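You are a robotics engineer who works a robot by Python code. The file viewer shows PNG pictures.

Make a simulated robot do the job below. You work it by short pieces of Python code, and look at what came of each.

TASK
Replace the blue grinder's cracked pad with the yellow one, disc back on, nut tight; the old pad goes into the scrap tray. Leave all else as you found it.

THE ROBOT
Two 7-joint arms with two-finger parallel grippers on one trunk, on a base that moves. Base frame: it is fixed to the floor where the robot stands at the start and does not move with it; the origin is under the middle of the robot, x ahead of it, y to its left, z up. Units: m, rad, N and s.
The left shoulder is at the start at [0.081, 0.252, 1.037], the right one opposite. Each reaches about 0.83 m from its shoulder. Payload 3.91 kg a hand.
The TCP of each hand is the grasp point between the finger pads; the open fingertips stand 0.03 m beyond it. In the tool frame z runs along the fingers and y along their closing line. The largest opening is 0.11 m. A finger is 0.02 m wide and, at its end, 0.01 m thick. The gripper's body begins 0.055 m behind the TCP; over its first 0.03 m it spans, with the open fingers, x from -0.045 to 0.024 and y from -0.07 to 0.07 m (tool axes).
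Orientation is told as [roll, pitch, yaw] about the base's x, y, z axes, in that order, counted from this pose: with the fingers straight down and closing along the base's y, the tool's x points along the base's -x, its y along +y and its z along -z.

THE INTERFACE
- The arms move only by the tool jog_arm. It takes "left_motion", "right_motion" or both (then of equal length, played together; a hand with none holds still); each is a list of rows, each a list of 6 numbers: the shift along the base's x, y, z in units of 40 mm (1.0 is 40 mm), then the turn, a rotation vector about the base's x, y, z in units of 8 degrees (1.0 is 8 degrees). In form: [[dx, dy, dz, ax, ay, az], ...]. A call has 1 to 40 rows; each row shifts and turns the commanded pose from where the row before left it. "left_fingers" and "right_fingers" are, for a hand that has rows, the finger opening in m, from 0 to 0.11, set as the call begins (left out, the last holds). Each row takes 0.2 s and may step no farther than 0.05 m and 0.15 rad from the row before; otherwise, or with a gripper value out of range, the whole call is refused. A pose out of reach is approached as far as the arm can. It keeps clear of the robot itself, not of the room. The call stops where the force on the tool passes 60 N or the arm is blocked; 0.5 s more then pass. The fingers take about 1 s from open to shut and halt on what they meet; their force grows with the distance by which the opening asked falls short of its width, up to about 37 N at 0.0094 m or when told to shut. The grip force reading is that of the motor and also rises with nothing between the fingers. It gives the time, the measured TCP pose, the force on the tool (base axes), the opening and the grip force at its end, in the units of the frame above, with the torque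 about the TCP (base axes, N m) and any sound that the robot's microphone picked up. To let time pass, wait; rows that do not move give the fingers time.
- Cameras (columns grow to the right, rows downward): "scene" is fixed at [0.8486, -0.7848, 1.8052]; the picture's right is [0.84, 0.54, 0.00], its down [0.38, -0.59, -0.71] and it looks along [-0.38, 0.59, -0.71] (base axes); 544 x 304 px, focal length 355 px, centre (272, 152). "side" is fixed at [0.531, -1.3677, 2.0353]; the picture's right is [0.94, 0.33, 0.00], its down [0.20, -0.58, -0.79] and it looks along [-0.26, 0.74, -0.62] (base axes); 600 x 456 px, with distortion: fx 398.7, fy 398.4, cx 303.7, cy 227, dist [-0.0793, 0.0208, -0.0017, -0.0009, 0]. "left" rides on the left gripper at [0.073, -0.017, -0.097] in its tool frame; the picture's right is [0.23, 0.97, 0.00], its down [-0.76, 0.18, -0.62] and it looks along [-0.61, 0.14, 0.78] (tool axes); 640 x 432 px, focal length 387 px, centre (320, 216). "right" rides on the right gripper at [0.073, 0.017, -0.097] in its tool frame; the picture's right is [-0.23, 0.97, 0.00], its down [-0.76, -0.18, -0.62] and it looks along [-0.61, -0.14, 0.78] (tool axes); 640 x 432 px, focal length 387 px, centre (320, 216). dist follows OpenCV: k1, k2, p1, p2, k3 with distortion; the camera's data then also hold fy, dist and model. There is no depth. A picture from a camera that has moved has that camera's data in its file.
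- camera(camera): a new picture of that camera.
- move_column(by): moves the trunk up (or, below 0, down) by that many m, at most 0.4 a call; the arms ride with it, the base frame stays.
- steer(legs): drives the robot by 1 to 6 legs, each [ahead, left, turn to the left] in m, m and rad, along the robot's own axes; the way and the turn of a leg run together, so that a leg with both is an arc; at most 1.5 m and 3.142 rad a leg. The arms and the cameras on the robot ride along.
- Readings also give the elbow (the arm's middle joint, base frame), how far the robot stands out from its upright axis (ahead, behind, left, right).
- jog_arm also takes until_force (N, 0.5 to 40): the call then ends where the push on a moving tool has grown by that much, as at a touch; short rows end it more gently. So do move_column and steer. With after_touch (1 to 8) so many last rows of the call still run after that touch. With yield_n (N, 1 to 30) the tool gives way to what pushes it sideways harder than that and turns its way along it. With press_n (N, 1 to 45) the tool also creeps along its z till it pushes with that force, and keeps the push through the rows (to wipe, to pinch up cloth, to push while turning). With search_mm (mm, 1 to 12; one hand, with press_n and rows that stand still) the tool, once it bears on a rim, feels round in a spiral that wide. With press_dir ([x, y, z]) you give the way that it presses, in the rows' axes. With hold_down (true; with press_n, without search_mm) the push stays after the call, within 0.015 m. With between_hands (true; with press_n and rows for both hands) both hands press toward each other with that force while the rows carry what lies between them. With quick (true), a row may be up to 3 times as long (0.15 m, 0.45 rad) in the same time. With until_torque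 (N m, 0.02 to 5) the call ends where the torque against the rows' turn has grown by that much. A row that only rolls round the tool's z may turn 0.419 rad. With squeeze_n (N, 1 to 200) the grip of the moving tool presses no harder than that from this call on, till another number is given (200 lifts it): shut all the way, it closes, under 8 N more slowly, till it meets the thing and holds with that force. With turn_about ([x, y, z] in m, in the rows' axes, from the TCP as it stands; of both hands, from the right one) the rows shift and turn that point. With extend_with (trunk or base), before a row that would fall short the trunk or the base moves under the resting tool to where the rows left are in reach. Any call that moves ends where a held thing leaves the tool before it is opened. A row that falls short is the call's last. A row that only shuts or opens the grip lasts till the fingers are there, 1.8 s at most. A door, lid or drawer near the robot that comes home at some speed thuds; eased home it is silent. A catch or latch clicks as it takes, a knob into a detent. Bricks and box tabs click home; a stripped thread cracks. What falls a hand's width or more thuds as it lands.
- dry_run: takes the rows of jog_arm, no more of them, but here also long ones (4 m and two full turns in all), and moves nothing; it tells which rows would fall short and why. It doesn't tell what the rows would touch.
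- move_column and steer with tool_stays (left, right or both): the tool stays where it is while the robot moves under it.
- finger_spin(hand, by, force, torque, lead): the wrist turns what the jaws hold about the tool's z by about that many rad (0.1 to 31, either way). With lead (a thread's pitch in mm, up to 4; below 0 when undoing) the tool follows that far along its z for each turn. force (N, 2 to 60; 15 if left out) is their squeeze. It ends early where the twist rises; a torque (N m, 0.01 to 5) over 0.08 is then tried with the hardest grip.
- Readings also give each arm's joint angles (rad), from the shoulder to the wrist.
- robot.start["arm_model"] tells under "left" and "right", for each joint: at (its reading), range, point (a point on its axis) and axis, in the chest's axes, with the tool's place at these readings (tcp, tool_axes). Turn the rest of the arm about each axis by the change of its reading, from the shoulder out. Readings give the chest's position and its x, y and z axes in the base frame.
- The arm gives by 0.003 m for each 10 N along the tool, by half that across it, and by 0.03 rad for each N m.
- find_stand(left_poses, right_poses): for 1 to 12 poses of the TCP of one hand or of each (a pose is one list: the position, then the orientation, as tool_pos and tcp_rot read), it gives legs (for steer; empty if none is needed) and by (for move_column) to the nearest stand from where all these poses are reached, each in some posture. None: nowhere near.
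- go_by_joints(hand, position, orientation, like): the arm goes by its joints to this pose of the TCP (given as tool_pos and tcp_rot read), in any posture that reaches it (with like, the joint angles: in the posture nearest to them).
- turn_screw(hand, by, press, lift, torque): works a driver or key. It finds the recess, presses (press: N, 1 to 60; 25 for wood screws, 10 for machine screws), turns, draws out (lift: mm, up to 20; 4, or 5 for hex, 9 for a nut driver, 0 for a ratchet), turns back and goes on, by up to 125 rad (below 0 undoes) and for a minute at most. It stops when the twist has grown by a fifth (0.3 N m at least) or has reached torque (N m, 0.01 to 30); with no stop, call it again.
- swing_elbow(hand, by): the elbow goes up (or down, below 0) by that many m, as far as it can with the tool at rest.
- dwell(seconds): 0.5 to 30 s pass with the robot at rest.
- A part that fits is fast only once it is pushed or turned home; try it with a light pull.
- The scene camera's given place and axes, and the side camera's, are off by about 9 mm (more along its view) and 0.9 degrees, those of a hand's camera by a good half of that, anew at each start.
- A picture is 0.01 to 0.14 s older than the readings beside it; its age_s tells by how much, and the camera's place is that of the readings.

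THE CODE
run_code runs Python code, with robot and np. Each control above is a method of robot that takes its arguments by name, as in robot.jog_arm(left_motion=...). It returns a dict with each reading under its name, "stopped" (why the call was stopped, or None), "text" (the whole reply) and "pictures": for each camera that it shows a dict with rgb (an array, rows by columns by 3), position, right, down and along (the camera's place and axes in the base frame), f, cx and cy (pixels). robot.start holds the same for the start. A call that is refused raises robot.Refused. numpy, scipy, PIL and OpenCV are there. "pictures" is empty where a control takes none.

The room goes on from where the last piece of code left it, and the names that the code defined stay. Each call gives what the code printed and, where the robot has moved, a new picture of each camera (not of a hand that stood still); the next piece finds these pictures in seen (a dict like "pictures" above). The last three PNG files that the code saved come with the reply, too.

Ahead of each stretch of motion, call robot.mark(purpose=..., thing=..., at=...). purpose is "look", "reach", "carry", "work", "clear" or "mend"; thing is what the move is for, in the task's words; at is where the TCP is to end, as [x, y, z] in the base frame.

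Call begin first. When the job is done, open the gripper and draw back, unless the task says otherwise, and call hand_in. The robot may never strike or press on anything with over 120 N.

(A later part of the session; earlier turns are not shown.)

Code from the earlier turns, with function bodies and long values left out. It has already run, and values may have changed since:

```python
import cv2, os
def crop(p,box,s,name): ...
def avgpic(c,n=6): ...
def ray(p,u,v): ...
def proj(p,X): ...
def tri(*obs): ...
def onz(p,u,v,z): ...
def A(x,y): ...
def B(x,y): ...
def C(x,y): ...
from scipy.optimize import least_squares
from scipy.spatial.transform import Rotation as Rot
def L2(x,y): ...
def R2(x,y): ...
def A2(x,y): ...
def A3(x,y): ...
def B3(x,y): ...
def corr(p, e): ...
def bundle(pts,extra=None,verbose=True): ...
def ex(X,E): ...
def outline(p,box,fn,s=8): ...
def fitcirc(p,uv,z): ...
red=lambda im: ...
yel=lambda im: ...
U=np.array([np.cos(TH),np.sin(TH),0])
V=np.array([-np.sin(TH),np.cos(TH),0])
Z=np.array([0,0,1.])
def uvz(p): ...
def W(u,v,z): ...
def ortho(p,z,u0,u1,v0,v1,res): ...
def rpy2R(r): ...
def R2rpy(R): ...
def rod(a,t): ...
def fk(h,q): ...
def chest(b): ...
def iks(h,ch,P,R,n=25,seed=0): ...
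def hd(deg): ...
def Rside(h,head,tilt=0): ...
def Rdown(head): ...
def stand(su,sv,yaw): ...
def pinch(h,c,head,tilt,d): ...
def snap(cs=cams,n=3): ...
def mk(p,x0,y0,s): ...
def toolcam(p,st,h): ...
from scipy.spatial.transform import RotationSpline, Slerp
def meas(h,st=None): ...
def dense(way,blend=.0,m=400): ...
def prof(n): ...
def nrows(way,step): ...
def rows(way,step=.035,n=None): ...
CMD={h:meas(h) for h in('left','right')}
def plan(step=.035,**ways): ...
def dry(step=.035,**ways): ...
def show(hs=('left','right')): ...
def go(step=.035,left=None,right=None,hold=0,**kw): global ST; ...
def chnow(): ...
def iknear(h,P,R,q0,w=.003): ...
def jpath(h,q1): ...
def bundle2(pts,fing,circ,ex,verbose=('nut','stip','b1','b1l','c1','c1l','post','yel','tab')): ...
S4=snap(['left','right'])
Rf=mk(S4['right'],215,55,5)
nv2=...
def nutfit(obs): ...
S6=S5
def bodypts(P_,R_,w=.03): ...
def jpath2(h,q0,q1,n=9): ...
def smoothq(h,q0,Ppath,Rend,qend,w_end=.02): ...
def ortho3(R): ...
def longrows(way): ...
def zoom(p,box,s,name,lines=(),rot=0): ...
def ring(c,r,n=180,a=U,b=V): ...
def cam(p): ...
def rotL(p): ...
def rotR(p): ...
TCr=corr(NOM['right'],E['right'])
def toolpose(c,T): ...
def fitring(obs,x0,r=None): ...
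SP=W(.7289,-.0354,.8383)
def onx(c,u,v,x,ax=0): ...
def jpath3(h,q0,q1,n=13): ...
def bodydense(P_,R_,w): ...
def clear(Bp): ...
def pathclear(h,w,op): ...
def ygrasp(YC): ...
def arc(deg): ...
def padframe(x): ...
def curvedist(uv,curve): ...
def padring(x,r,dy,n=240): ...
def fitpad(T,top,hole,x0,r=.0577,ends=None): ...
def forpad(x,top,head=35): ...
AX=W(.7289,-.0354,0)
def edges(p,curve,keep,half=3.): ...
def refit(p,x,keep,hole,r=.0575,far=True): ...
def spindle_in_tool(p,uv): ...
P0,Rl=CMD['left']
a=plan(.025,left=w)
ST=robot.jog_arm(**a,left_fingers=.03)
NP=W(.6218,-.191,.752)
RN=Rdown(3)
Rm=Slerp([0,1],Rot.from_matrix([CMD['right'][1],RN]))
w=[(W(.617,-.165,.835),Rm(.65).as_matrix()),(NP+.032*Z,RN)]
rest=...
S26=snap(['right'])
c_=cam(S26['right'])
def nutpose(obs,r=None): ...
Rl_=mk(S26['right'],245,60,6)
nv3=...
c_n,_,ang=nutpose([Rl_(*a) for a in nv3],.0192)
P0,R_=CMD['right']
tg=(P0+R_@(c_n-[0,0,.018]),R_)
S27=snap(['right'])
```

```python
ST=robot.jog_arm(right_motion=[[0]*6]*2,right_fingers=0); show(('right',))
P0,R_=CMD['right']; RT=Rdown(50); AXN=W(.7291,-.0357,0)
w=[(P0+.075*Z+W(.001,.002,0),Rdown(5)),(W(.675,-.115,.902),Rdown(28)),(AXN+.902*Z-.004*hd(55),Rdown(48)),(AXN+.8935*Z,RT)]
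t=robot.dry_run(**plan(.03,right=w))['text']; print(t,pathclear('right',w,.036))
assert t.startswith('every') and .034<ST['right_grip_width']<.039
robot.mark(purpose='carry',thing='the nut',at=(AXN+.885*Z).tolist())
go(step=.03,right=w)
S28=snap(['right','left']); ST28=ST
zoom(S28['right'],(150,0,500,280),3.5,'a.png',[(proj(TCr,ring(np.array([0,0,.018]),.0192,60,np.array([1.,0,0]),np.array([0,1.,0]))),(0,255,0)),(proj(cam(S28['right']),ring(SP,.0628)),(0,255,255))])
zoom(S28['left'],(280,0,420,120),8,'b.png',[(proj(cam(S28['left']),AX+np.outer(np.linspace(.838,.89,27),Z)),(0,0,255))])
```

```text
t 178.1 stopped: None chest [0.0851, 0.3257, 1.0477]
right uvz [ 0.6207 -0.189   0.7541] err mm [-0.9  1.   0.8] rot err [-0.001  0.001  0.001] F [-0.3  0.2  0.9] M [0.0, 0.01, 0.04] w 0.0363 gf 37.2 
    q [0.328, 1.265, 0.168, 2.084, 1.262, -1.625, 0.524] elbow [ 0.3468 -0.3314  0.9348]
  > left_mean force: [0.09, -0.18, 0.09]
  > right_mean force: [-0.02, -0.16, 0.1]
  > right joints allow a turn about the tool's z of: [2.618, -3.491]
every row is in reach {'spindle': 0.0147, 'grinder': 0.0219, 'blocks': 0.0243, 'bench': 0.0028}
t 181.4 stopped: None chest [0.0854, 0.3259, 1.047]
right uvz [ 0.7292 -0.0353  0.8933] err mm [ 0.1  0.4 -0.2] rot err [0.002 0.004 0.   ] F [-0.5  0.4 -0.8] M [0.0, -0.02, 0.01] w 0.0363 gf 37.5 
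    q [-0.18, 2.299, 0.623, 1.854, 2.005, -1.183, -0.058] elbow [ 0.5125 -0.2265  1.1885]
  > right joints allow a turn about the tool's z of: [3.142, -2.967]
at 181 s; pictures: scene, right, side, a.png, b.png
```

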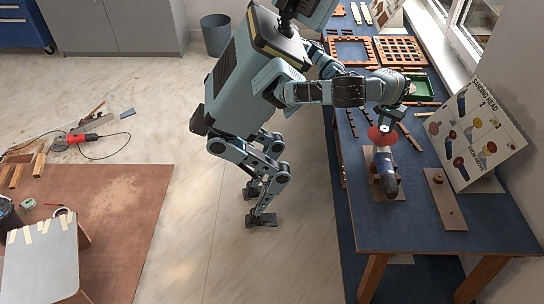

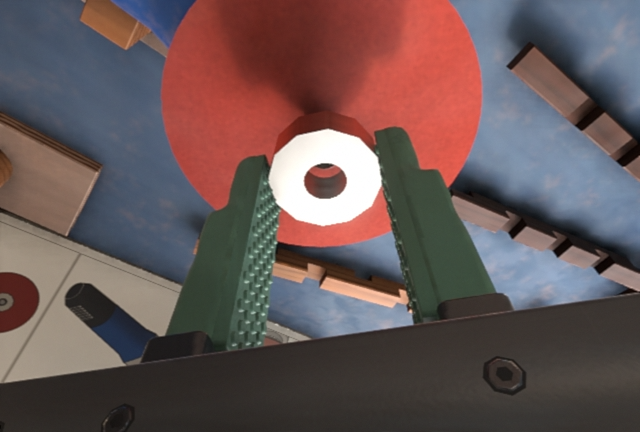

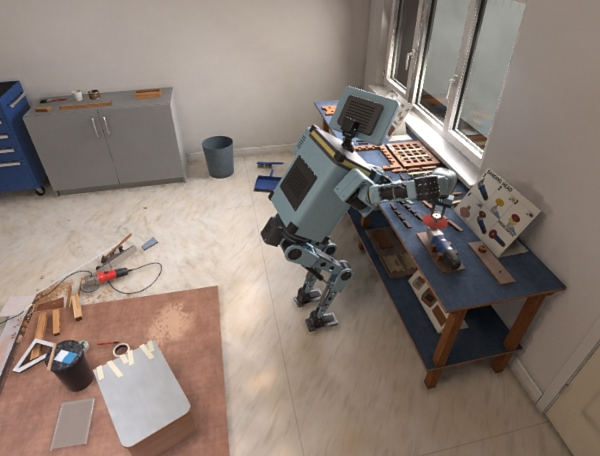

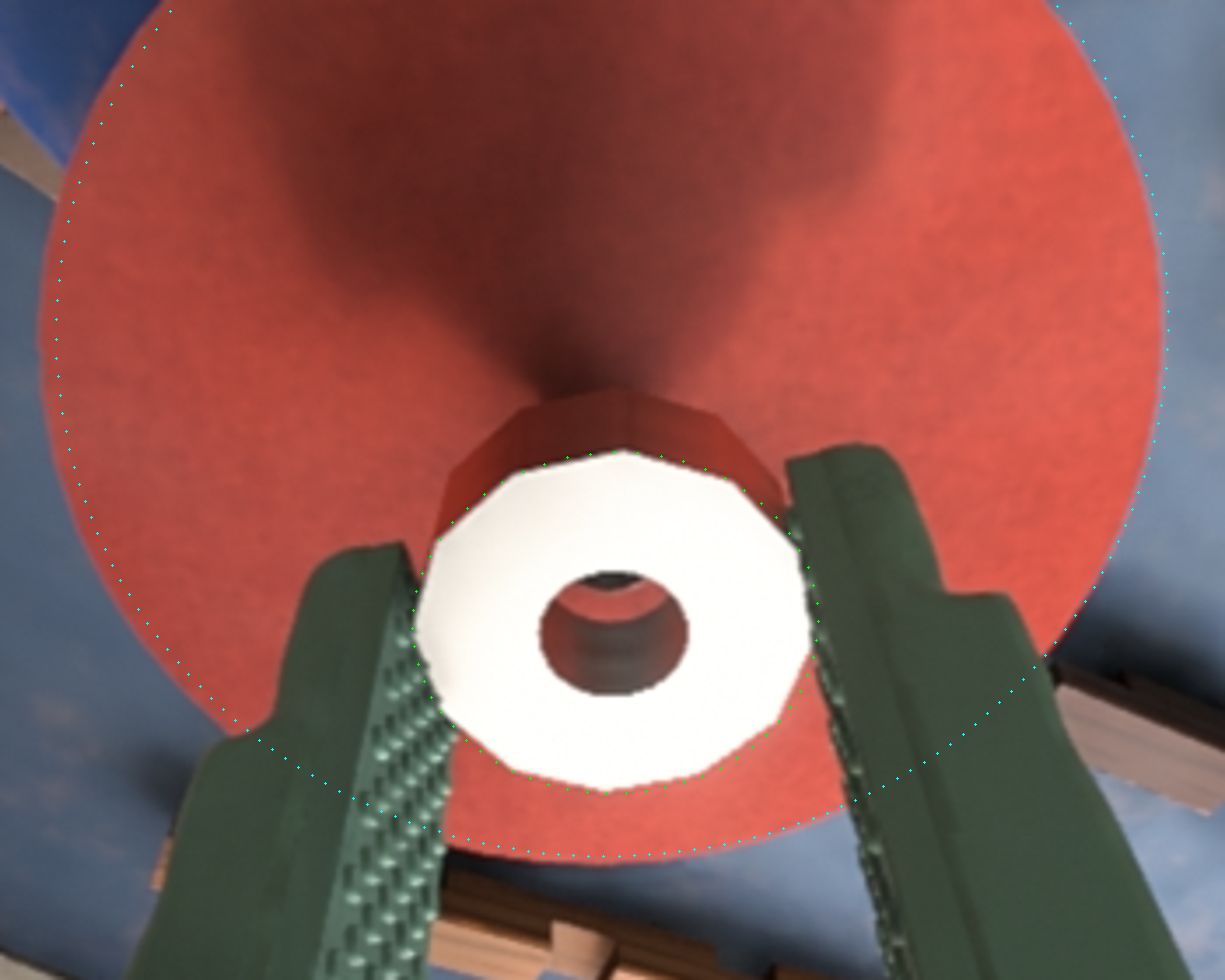

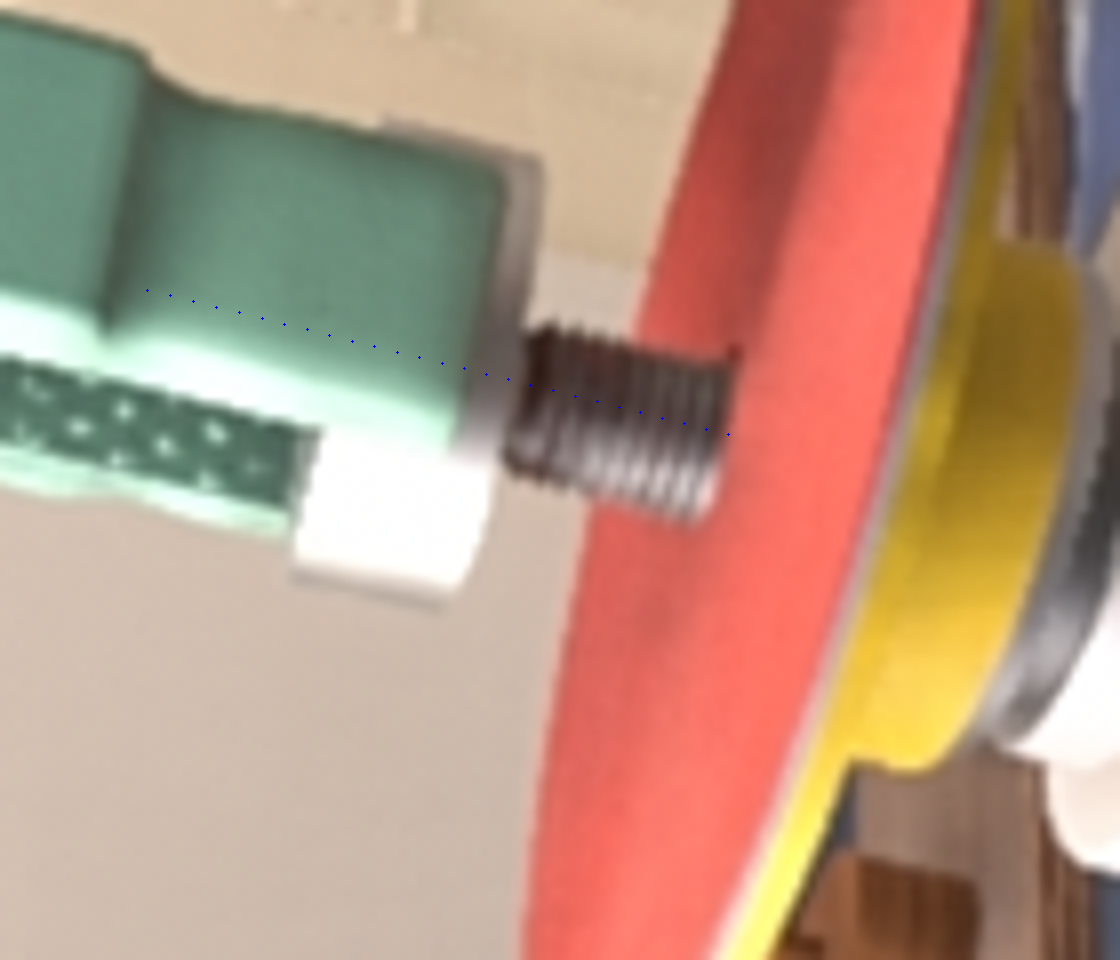

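```python
d=W(.0006,.0001,0)
rw=[np.r_[(d-.001*Z)/.04,0,0,0].tolist()]+[[0,0,-.001/.04,0,0,0]]*16
ST=robot.jog_arm(right_motion=rw,until_force=5); show(('right',)); CMD['right']=(meas('right')[0],RT)
S29=snap(['right','left'])
zoom(S29['left'],(280,0,420,120),8,'b.png',[(proj(cam(S28['left']),AX+np.outer(np.linspace(.838,.89,27),Z)),(0,0,255))])
```

```text
t 184.8 stopped: stopped in row 14 (right hand): the force on the tool changed by as much as was asked; the commanded pose now lies on the row's line, as far along as the tool got chest [0.0852, 0.326, 1.047]
right uvz [ 0.7297 -0.0341  0.8821] err mm [  0.6   1.6 -11.4] rot err [0.003 0.004 0.   ] F [-1.   2.4  0.5] M [0.04, 0.01, 0.02] w 0.0363 gf 36.4 
    q [-0.202, 2.297, 0.614, 1.859, 1.988, -1.157, -0.051] elbow [ 0.5145 -0.2303  1.1787]
  > right joints allow a turn about the tool's z of: [3.142, -2.967]
at 185 s; pictures: scene, right, side, b.png
```

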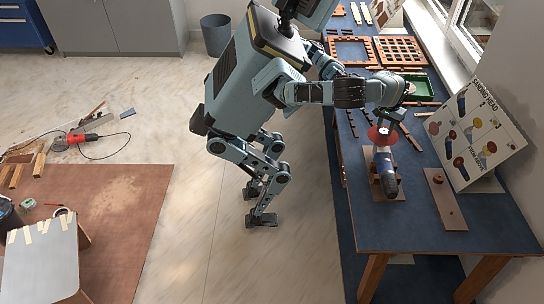

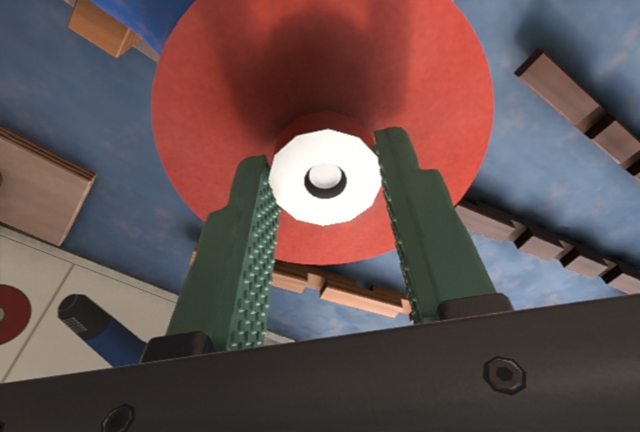

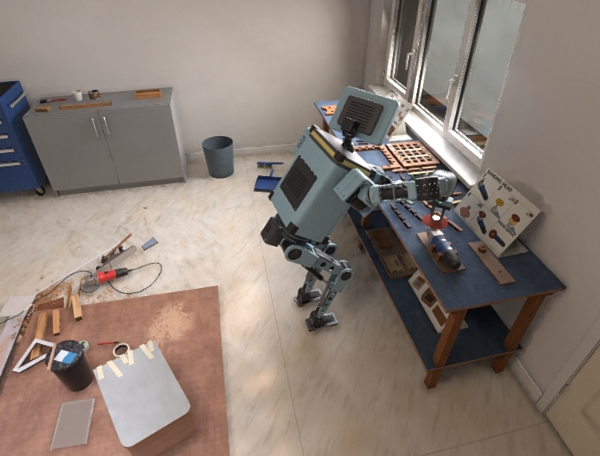

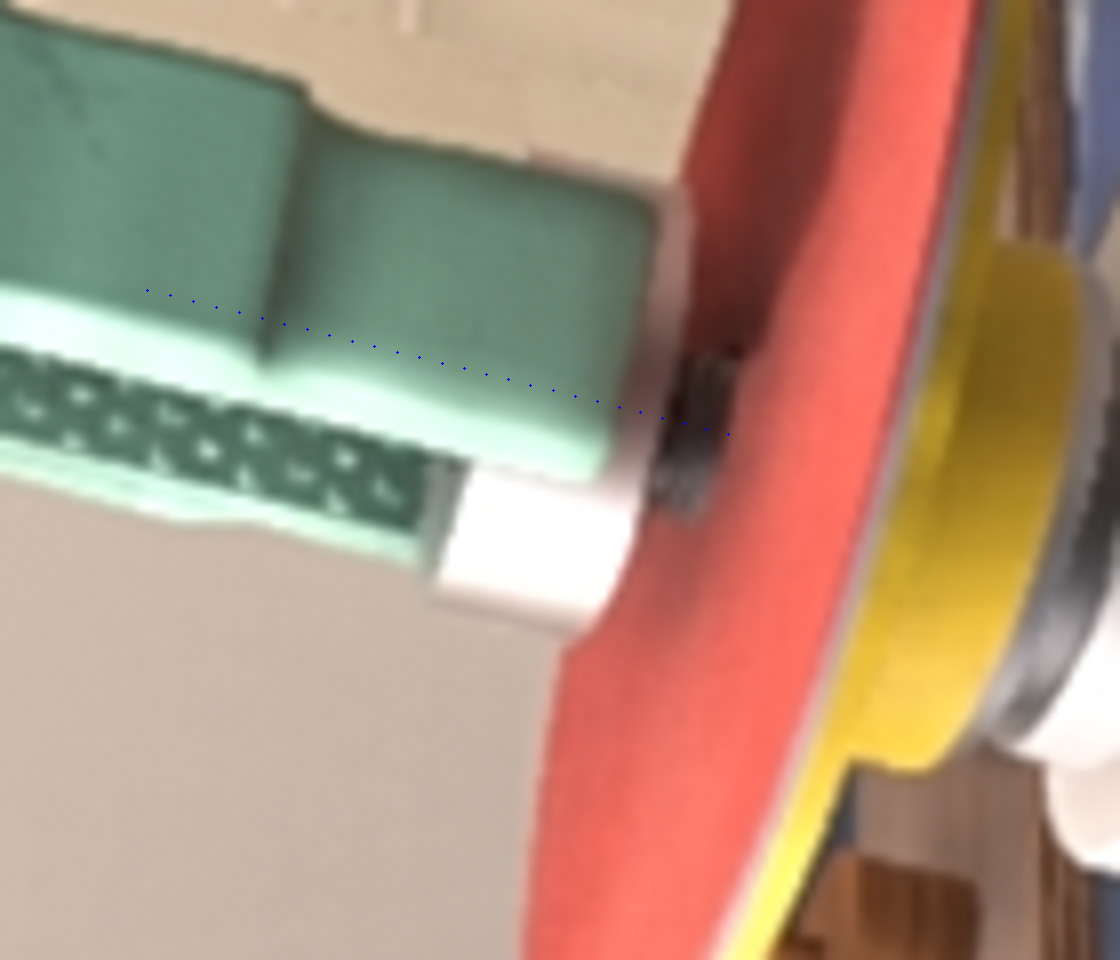

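```python
robot.mark(purpose='work',thing='the nut',at=(AXN+.871*Z).tolist())
ST=robot.finger_spin(hand='right',by=31,force=25,torque=1.0,lead=2); show(('right',))
S30=snap(['right','left'])
zoom(S30['right'],(215,55,435,240),5,'a.png',[(proj(TCr,ring(np.array([0,0,.018]),.0192,60,np.array([1.,0,0]),np.array([0,1.,0]))),(0,255,0))])
zoom(S30['left'],(280,0,420,120),8,'b.png')
```

```text
t 245.1 stopped: None chest [0.0853, 0.3259, 1.047]
right uvz [ 0.7293 -0.0348  0.8742] err mm [-0.4 -0.7 -7.9] rot err [ 0.01   0.005 -2.806] F [-0.1 -0.1 -0.6] M [0.03, 0.01, 0.0] w 0.0556 gf 0.0 
    q [-0.068, 2.513, 0.316, 1.869, 2.217, -0.913, 2.621] elbow [ 0.5122 -0.1766  1.2339]
  > left_mean force: [0.21, -0.25, 0.12]
  > right_mean force: [-0.43, 0.21, -0.88]
  > fingers rolled: 27.925
  > strokes: 10
at 245 s; pictures: scene, right, side, a.png, b.png
```

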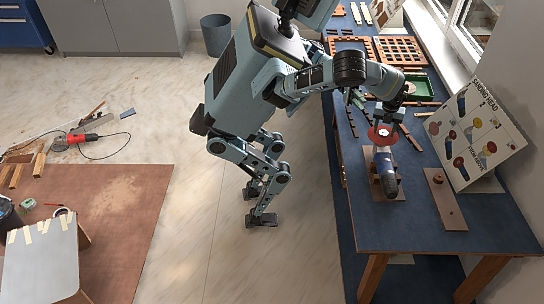

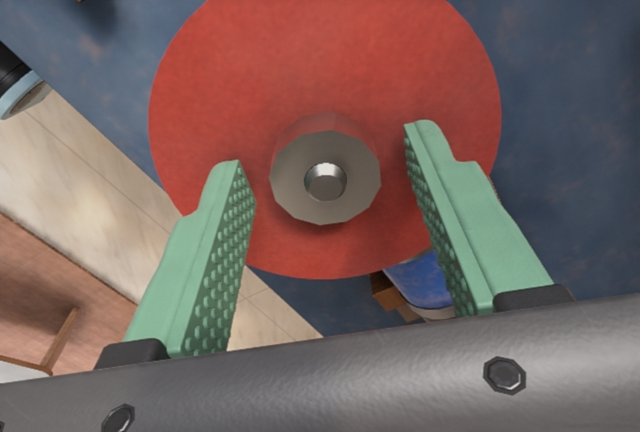

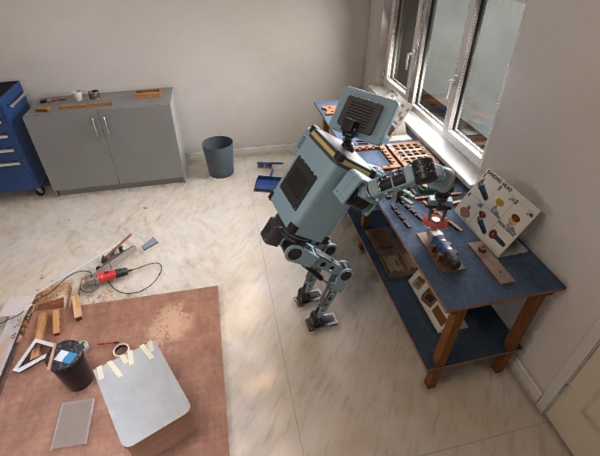

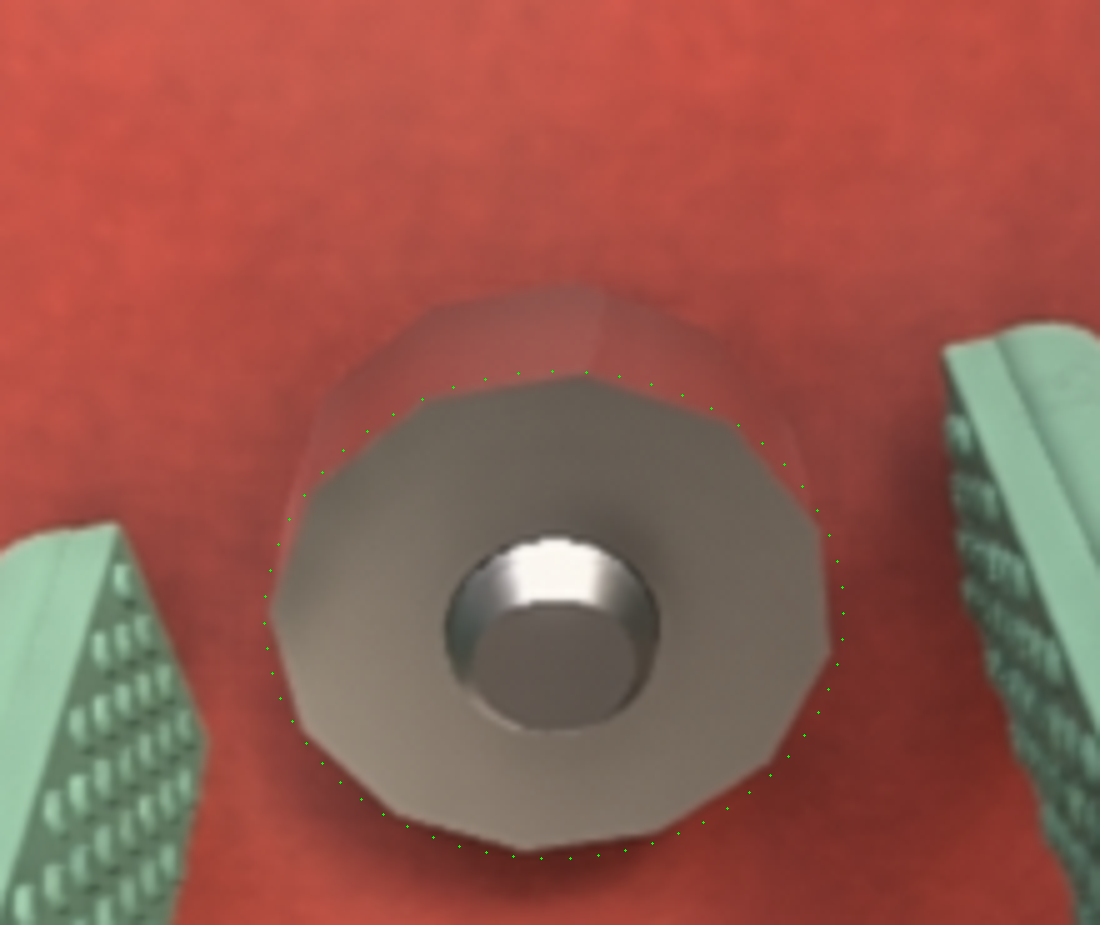

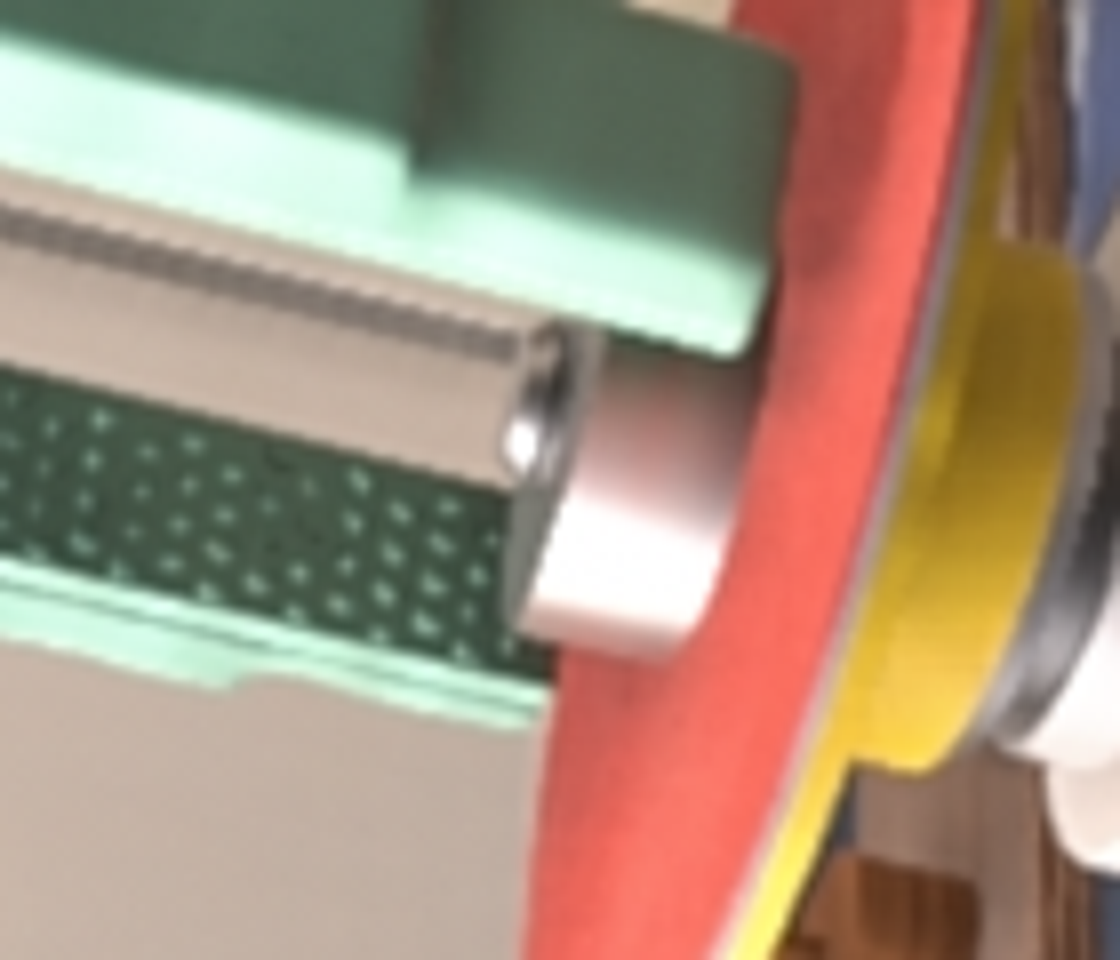

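```python
print(ST['text'][-400:])
Rn=mk(S30['right'],215,55,5)
nv4=[(582,374),(728,423),(820,529),(830,651),(771,761),(660,831),(528,850),(398,814),(303,728),(270,610),(312,490),(428,401)]
c_n,_,ang=nutpose([Rn(*a) for a in nv4],.01915); P_,R_=meas('right'); print(c_n,ang,uvz(P_+R_@c_n))
head=np.degrees(np.arctan2(-R_[:,0]@V,-R_[:,0]@U)); print(head)
print(onx(TCr,*Rn(554,665)[1:],c_n[0]), nutpose([Rf(*a) for a in nv2],.01915)[0], onx(TCr,*Rf(545,667)[1:],-.0003))
```

```text
joint angles: [-0.068, 2.513, 0.316, 1.869, 2.217, -0.913, 2.621]
right_elbow: [0.5266, 0.1272, 1.2339]
trunk travel left (down, up): [-0.297, 0.218]
robot x, y, heading: [0.0394, 0.2849, 0.709]
stands out: [0.579, 0.316, 0.401, 0.518]
chest position: [0.0853, 0.3259, 1.047]
chest axes: [[0.6315, 0.5403, -0.5562], [-0.6501, 0.7598, 0.0], [0.4226, 0.3616, 0.8311]]
fingers rolled: 27.925
strokes: 10
[-0.00114986 -0.00033965  0.02044073] 18.2692733906672 [ 0.7287 -0.0357  0.8538]
-110.75144325584431
[-0.0011 -0.0003  0.0165] [-0.00029327 -0.00055893  0.01900155] [-0.0003 -0.0007  0.0152]
at 245 s; pictures: none, as the robot has not moved
```

```python
CMD['right']=meas('right')
h1=head-3.3+150; tg=(W(.7291,-.0352,.8712),Rdown(h1))
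n=10; pr=prof(n); Rs=Slerp([0,1],Rot.from_matrix([CMD['right'][1],tg[1]]))
# level the hand in the first row, then pure rolls
R1=Rdown(head+6)
rw=[np.r_[(tg[0]-CMD['right'][0])/.04,Rot.from_matrix(R1@CMD['right'][1].T).as_rotvec()/np.radians(8)].tolist()]+[[0,0,0,0,0,float((h1-head-6)*d_/8)] for d_ in np.diff(prof(9))]
print(robot.dry_run(right_motion=rw+[[0,0,0,0,0,-1]]*18)['text'])
robot.mark(purpose='work',thing='the nut',at=tg[0].tolist())
ST=robot.jog_arm(right_motion=rw,right_fingers=.047); CMD['right']=tg; show(('right',))
ST=robot.jog_arm(right_motion=[[0]*6]*3,right_fingers=0,squeeze_n=200); show(('right',))
assert .035<ST['right_grip_width']<.038
ST=robot.jog_arm(right_motion=[[0,0,-.002*4/360/.04,0,0,-.5]]*37,until_torque=.9); show(('right',))
S31=snap(['right'])
zoom(S31['right'],(215,55,435,240),5,'a.png')
```

```text
every row is in reach
t 247.6 stopped: None chest [0.0852, 0.3258, 1.0472]
right uvz [ 0.7292 -0.0358  0.8716] err mm [ 0.1 -0.6  0.4] rot err [-0.004  0.008 -0.002] F [ 0.1  0.9 -0.2] M [0.01, 0.01, 0.0] w 0.0465 gf 0.0 
    q [-0.312, 2.238, 0.75, 1.854, 1.902, -1.23, 0.236] elbow [ 0.5211 -0.2394  1.1543]
  > right joints allow a turn about the tool's z of: [2.967, -3.316]
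t 248.5 stopped: None chest [0.0852, 0.3258, 1.0472]
right uvz [ 0.7291 -0.0356  0.8716] err mm [-0.  -0.4  0.4] rot err [-0.004  0.008 -0.   ] F [-0.9  0.7 -0.5] M [-0.08, -0.37, -0.21] w 0.0362 gf 36.7 
    q [-0.312, 2.238, 0.75, 1.854, 1.904, -1.23, 0.234] elbow [ 0.5211 -0.2394  1.1543]
  > left_mean force: [-0.06, -0.04, 0.04]
  > right_mean force: [-0.17, 0.3, -0.23]
  > right joints allow a turn about the tool's z of: [2.967, -3.316]
t 258.7 stopped: None chest [0.0853, 0.3258, 1.0471]
right uvz [ 0.7289 -0.0349  0.8705] err mm [-0.2  0.3 -0.7] rot err [ 0.005  0.005 -2.58 ] F [-0.2  0.1 -0.7] M [-0.01, -0.02, 0.16] w 0.0366 gf 36.9 
    q [-0.143, 2.391, 0.464, 1.868, 2.07, -1.026, 2.731] elbow [ 0.5171 -0.2055  1.2048]
  > right joints allow a turn about the tool's z of: [0.349, -5.76]
at 259 s; pictures: scene, right, side, a.png
```

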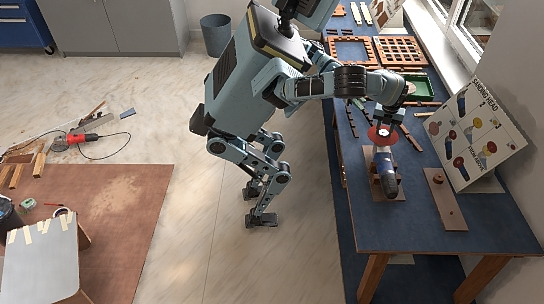

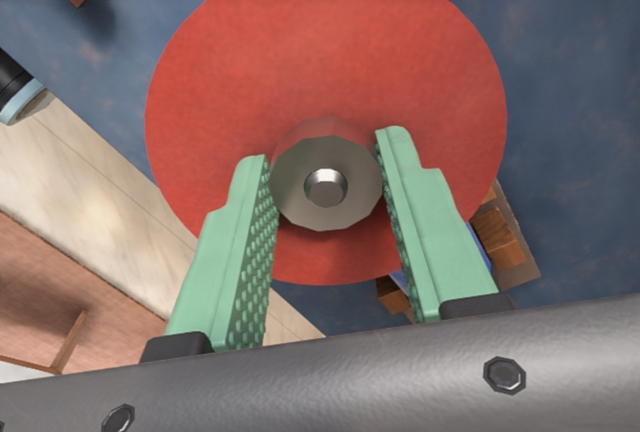

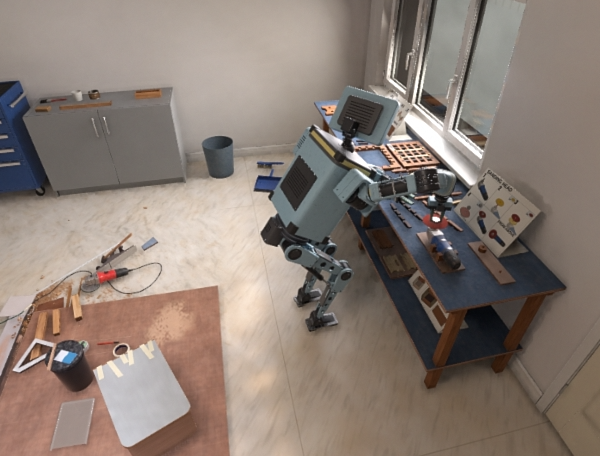

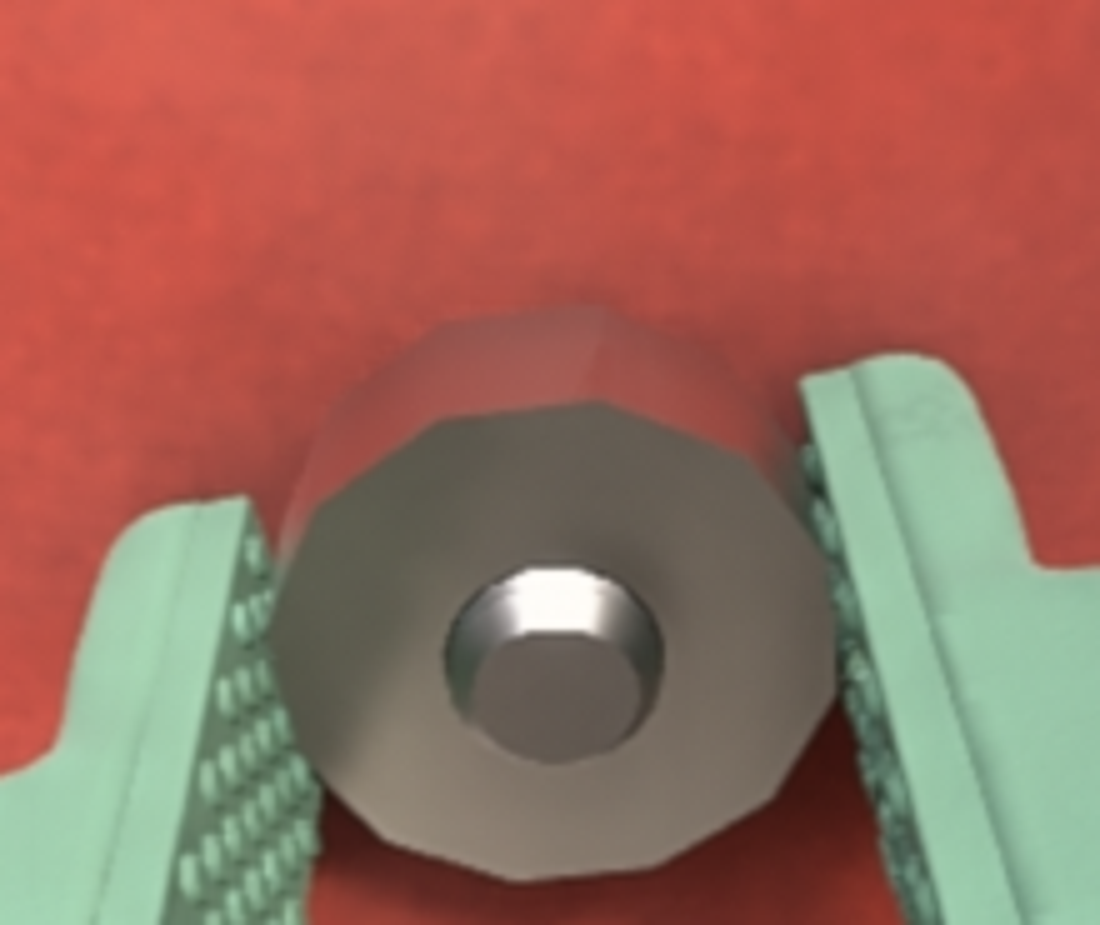

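```python
S31=snap(['right','left'],6)
Ro=mk(S31['right'],215,55,5)
def nutfit2(p,c0,a0,keep):
    def poly(x,n=20):
        a=np.radians(x[3]+30*np.arange(13)); Vx=np.c_[x[0]+.01915*np.cos(a),x[1]+.01915*np.sin(a),np.full(13,x[2])]
        return np.concatenate([np.linspace(Vx[i],Vx[i+1],n,endpoint=False) for i in range(12)]+[Vx[:1]])
    x=np.r_[c0,a0]
    for it in range(3):
        e=edges(p,proj(TCr,poly(x)),keep,2.)
        s=least_squares(lambda x:curvedist(e,proj(TCr,poly(x,1))),x,x_scale=[.001]*3+[1],loss='cauchy',f_scale=.3); x=s.x
    return x
xa=nutfit2(S30['right'],c_n,18.3,lambda u,v:True)
xb=nutfit2(S31['right'],[-.0008,-.0003,.0172],20.5,lambda u,v:277<u<375)
x0_=nutfit2(S4['right'],[-.0003,-.0005,.019],14.7,lambda u,v:True)
for p,x,o in((S4['right'],x0_,Rf(545,667)),(S30['right'],xa,Rn(554,665)),(S31['right'],xb,Ro(556,696))):
    print(x.round(4),'protrusion',(x[2]-onx(TCr,*o[1:],x[0])[2]).round(4))
zoom(S30['left'],(335,30,390,95),16,'a.png'); zoom(S31['left'],(335,30,390,95),16,'b.png')
c_=cam(S31['left'])
zoom(S31['left'],(320,10,420,100),11,'c.png',[(proj(c_,ring(AX+.8383*Z,.0192,60)),(0,255,0)),(proj(c_,ring(AX+.8524*Z,.0192,60)),(0,0,255)),(proj(c_,ring(AX+.8564*Z,.0048,20)),(0,255,255)),(proj(c_,ring(AX+.8383*Z,.0628)),(0,255,255))])
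```

```text
[-3.00000e-04 -7.00000e-04  1.89000e-02  1.48138e+01] protrusion 0.0036
[-9.00000e-04 -3.00000e-04  1.99000e-02  1.86583e+01] protrusion 0.0037
[-6.00000e-04 -2.00000e-04  1.59000e-02  2.07133e+01] protrusion 0.0037
at 259 s; pictures: a.png, b.png, c.png
```

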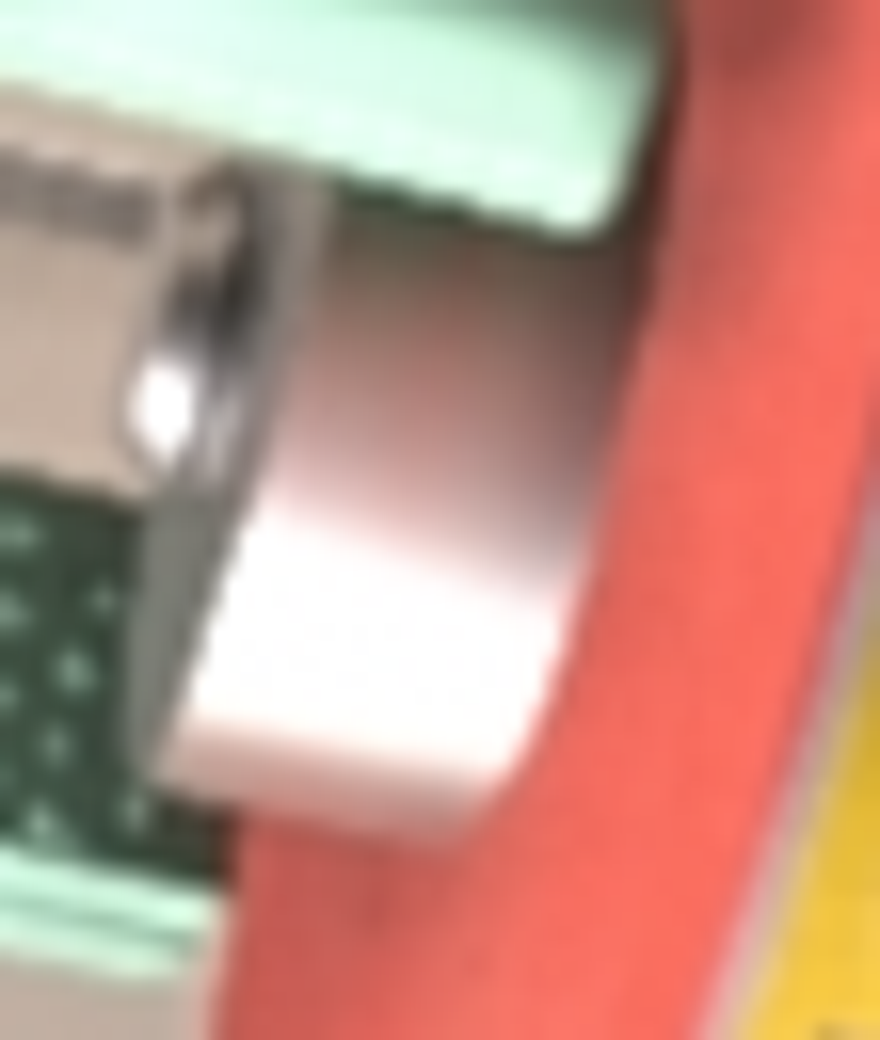

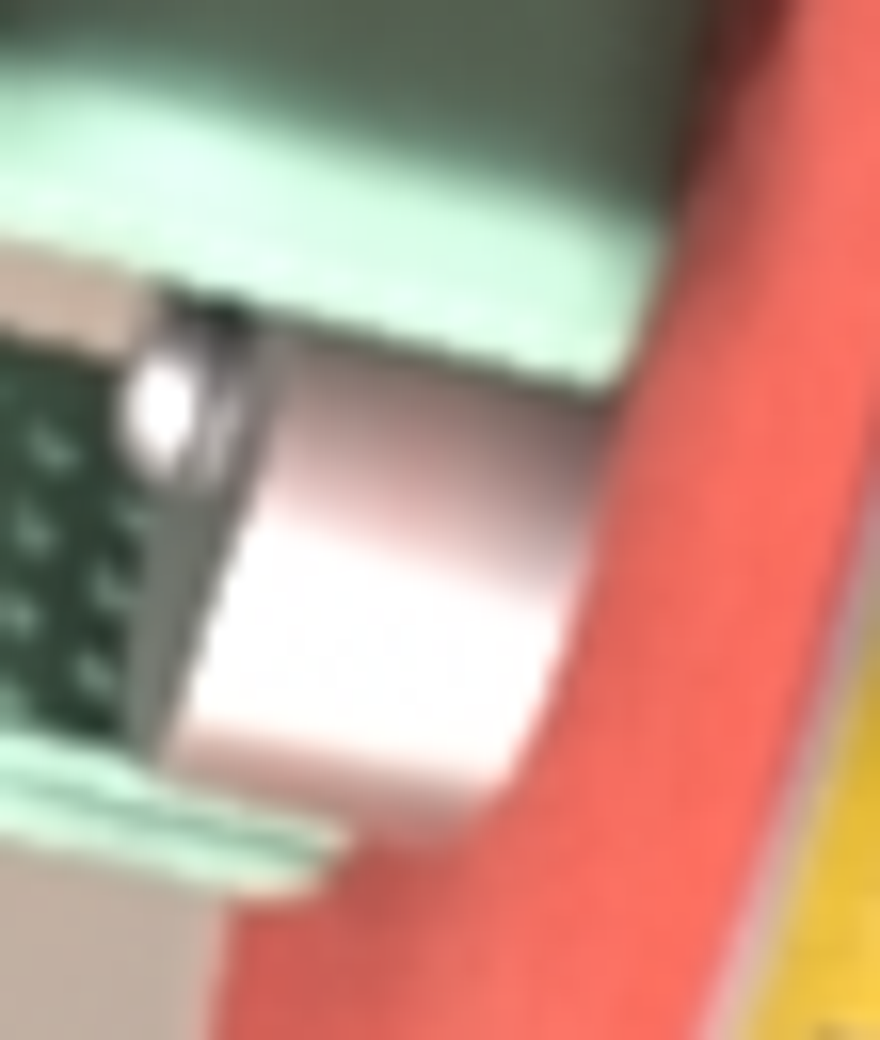

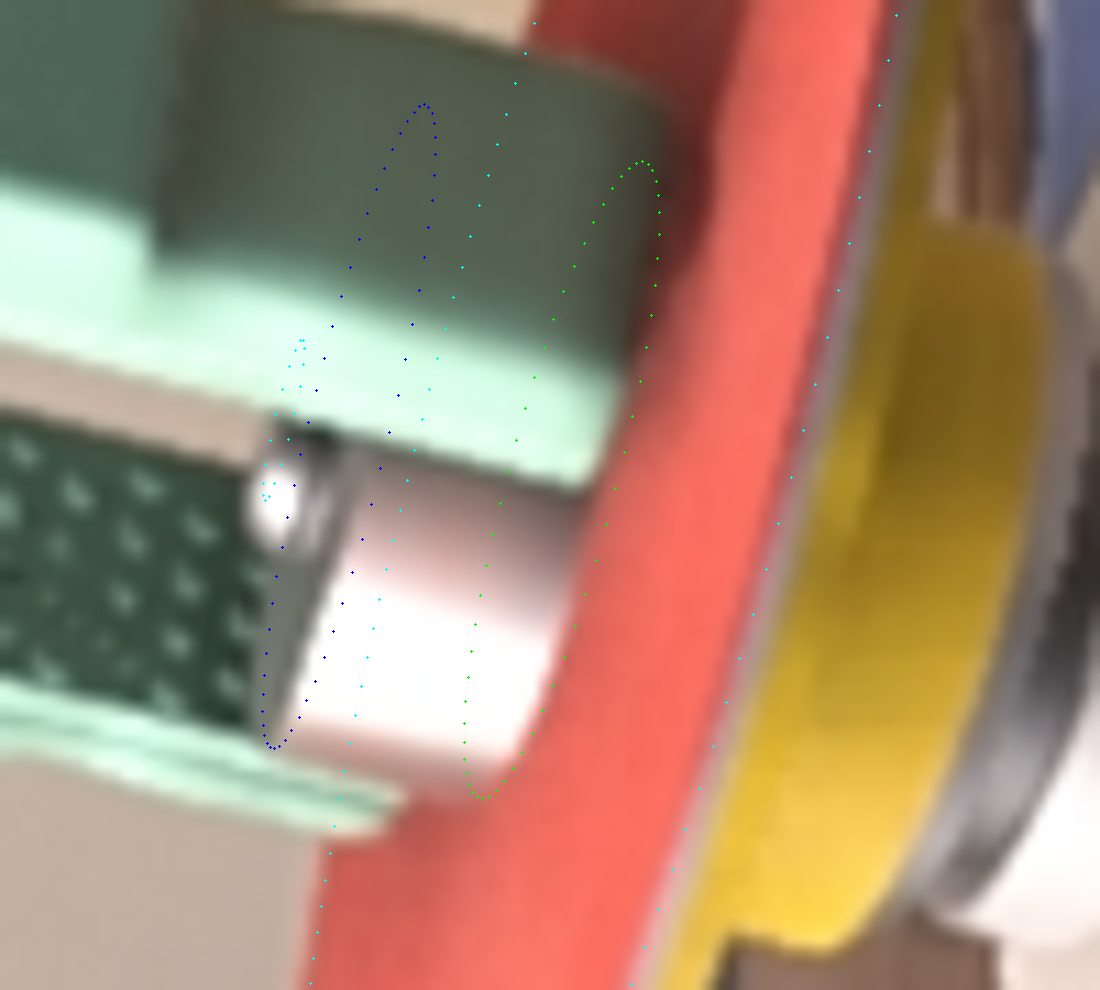

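```python
from scipy.ndimage import gaussian_filter
def polar(p):
    c=cam(p); rr,aa=np.meshgrid(np.arange(.026,.059,.0004),np.radians(np.arange(0,360,.5)),indexing='ij')
    q=proj(c,SP+(rr*np.cos(aa)).reshape(-1,1)*U+(rr*np.sin(aa)).reshape(-1,1)*V).reshape(*rr.shape,2).astype(np.float32)
    im=cv2.remap(p['rgb'],q[...,0],q[...,1],cv2.INTER_LINEAR).astype(float)
    m=cv2.erode((red(im)).astype(np.uint8),np.ones((9,9))).astype(float); g=np.log(im.sum(2)+1)
    hp=(gaussian_filter(g*m,1)/(gaussian_filter(m,1)+1e-6)-gaussian_filter(g*m,4)/(gaussian_filter(m,4)+1e-6))*m
    return np.clip(hp,-.02,.02),m
def rotbetween(p,q):
    a,ma=polar(p); b,mb=polar(q); cs=[]
    for k in range(720):
        best=-1
        for dr in(-2,0,2):
            b2=np.roll(b,(dr,-k),(0,1)); m=ma*np.roll(mb,(dr,-k),(0,1)); best=max(best,(a*b2*m).sum()/np.sqrt((a*a*m).sum()*(b2*b2*m).sum()+1e-12))
        cs.append(best)
    cs=np.array(cs); return cs.argmax()/2,cs.max().round(2),np.median(cs).round(2)
print('start->after 1 turn/off',rotbetween(S4['right'],S6['right']))
print('28->29',rotbetween(S28['right'],S29['right']),'29->30',rotbetween(S29['right'],S30['right']),'30->31',rotbetween(S30['right'],S31['right']))
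d1=np.clip(128+4*(S31['left']['rgb'].astype(float)-S30['left']['rgb']),0,255).astype(np.uint8)
d2=np.clip(128+4*(S30['left']['rgb'].astype(float)-S29['left']['rgb']),0,255).astype(np.uint8)
crop(np.hstack([d2[0:160,320:460],d1[0:160,320:460]]),(0,0,280,160),5,'a.png')
```

```text
start->after 1 turn/off (np.float64(0.0), np.float64(0.42), np.float64(0.02))
28->29 (np.float64(0.0), np.float64(0.58), np.float64(0.01)) 29->30 (np.float64(359.5), np.float64(0.21), np.float64(0.02)) 30->31 (np.float64(359.5), np.float64(0.47), np.float64(0.01))
at 259 s; pictures: a.png
```

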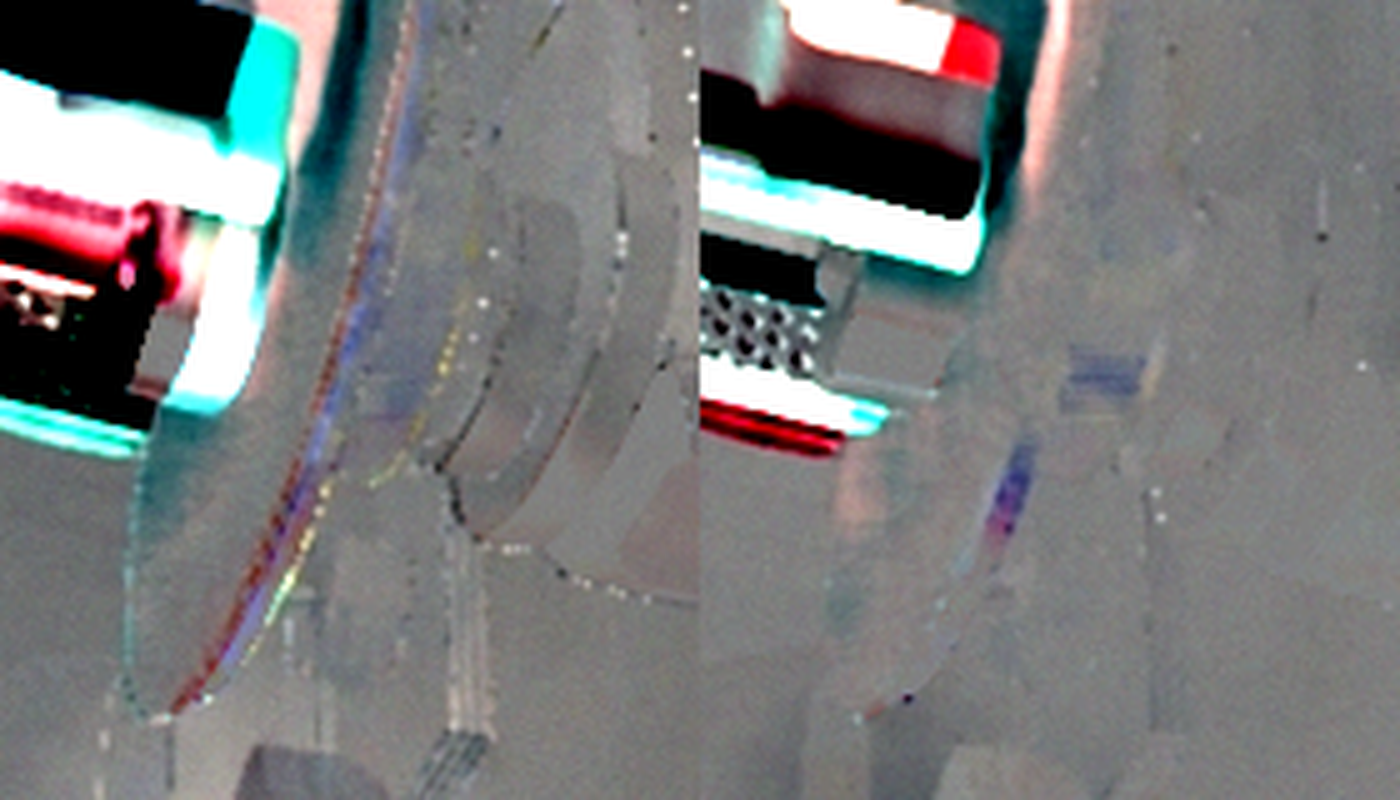

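```python
ST=robot.jog_arm(right_motion=[[0,0,0,0,0,-.25]]*7,until_torque=.5); show(('right',))
S32=snap(['right'],5)
xc=nutfit2(S32['right'],xb[:3],xb[3]-np.degrees(abs(Rot.from_matrix(meas('right')[1]@toolpose(cam(S31['right']),TCr)[1].T).as_rotvec()[2])),lambda u,v:277<u<375)
for p,x in((S4['right'],x0_),(S30['right'],xa),(S31['right'],xb),(S32['right'],xc)):
    R_=toolpose(cam(p),TCr)[1]; hh=np.degrees(np.arctan2(-R_[:,0]@V,-R_[:,0]@U)); print(round(hh,1),x.round(4),'nut angle',round((hh-x[3])%30,1))
zoom(S32['right'],(215,55,435,240),5,'a.png')
```

```text
t 260.2 stopped: stopped in row 5 (right hand): the torque grew by the amount asked; the commanded pose is now the measured one chest [0.0852, 0.3259, 1.0471]
right uvz [ 0.7291 -0.0349  0.8705] err mm [-0.   0.3 -0.7] rot err [-1.0e-03  4.0e-03 -2.7e+00] F [0.4 0.7 0.6] M [-0.04, 0.44, -0.02] w 0.0364 gf 36.7 
    q [-0.136, 2.405, 0.447, 1.864, 2.089, -1.014, 2.841] elbow [ 0.5163 -0.202   1.2087]
  > right joints allow a turn about the tool's z of: [0.175, -5.934]
-46.1 [-3.00000e-04 -7.00000e-04  1.89000e-02  1.48138e+01] nut angle 29.1
-110.6 [-9.00000e-04 -3.00000e-04  1.99000e-02  1.86583e+01] nut angle 20.7
-111.9 [-6.00000e-04 -2.00000e-04  1.59000e-02  2.07133e+01] nut angle 17.4
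-118.8 [-8.0000e-04 -2.0000e-04  1.6000e-02  1.3712e+01] nut angle 17.5
at 260 s; pictures: scene, right, side, a.png
```

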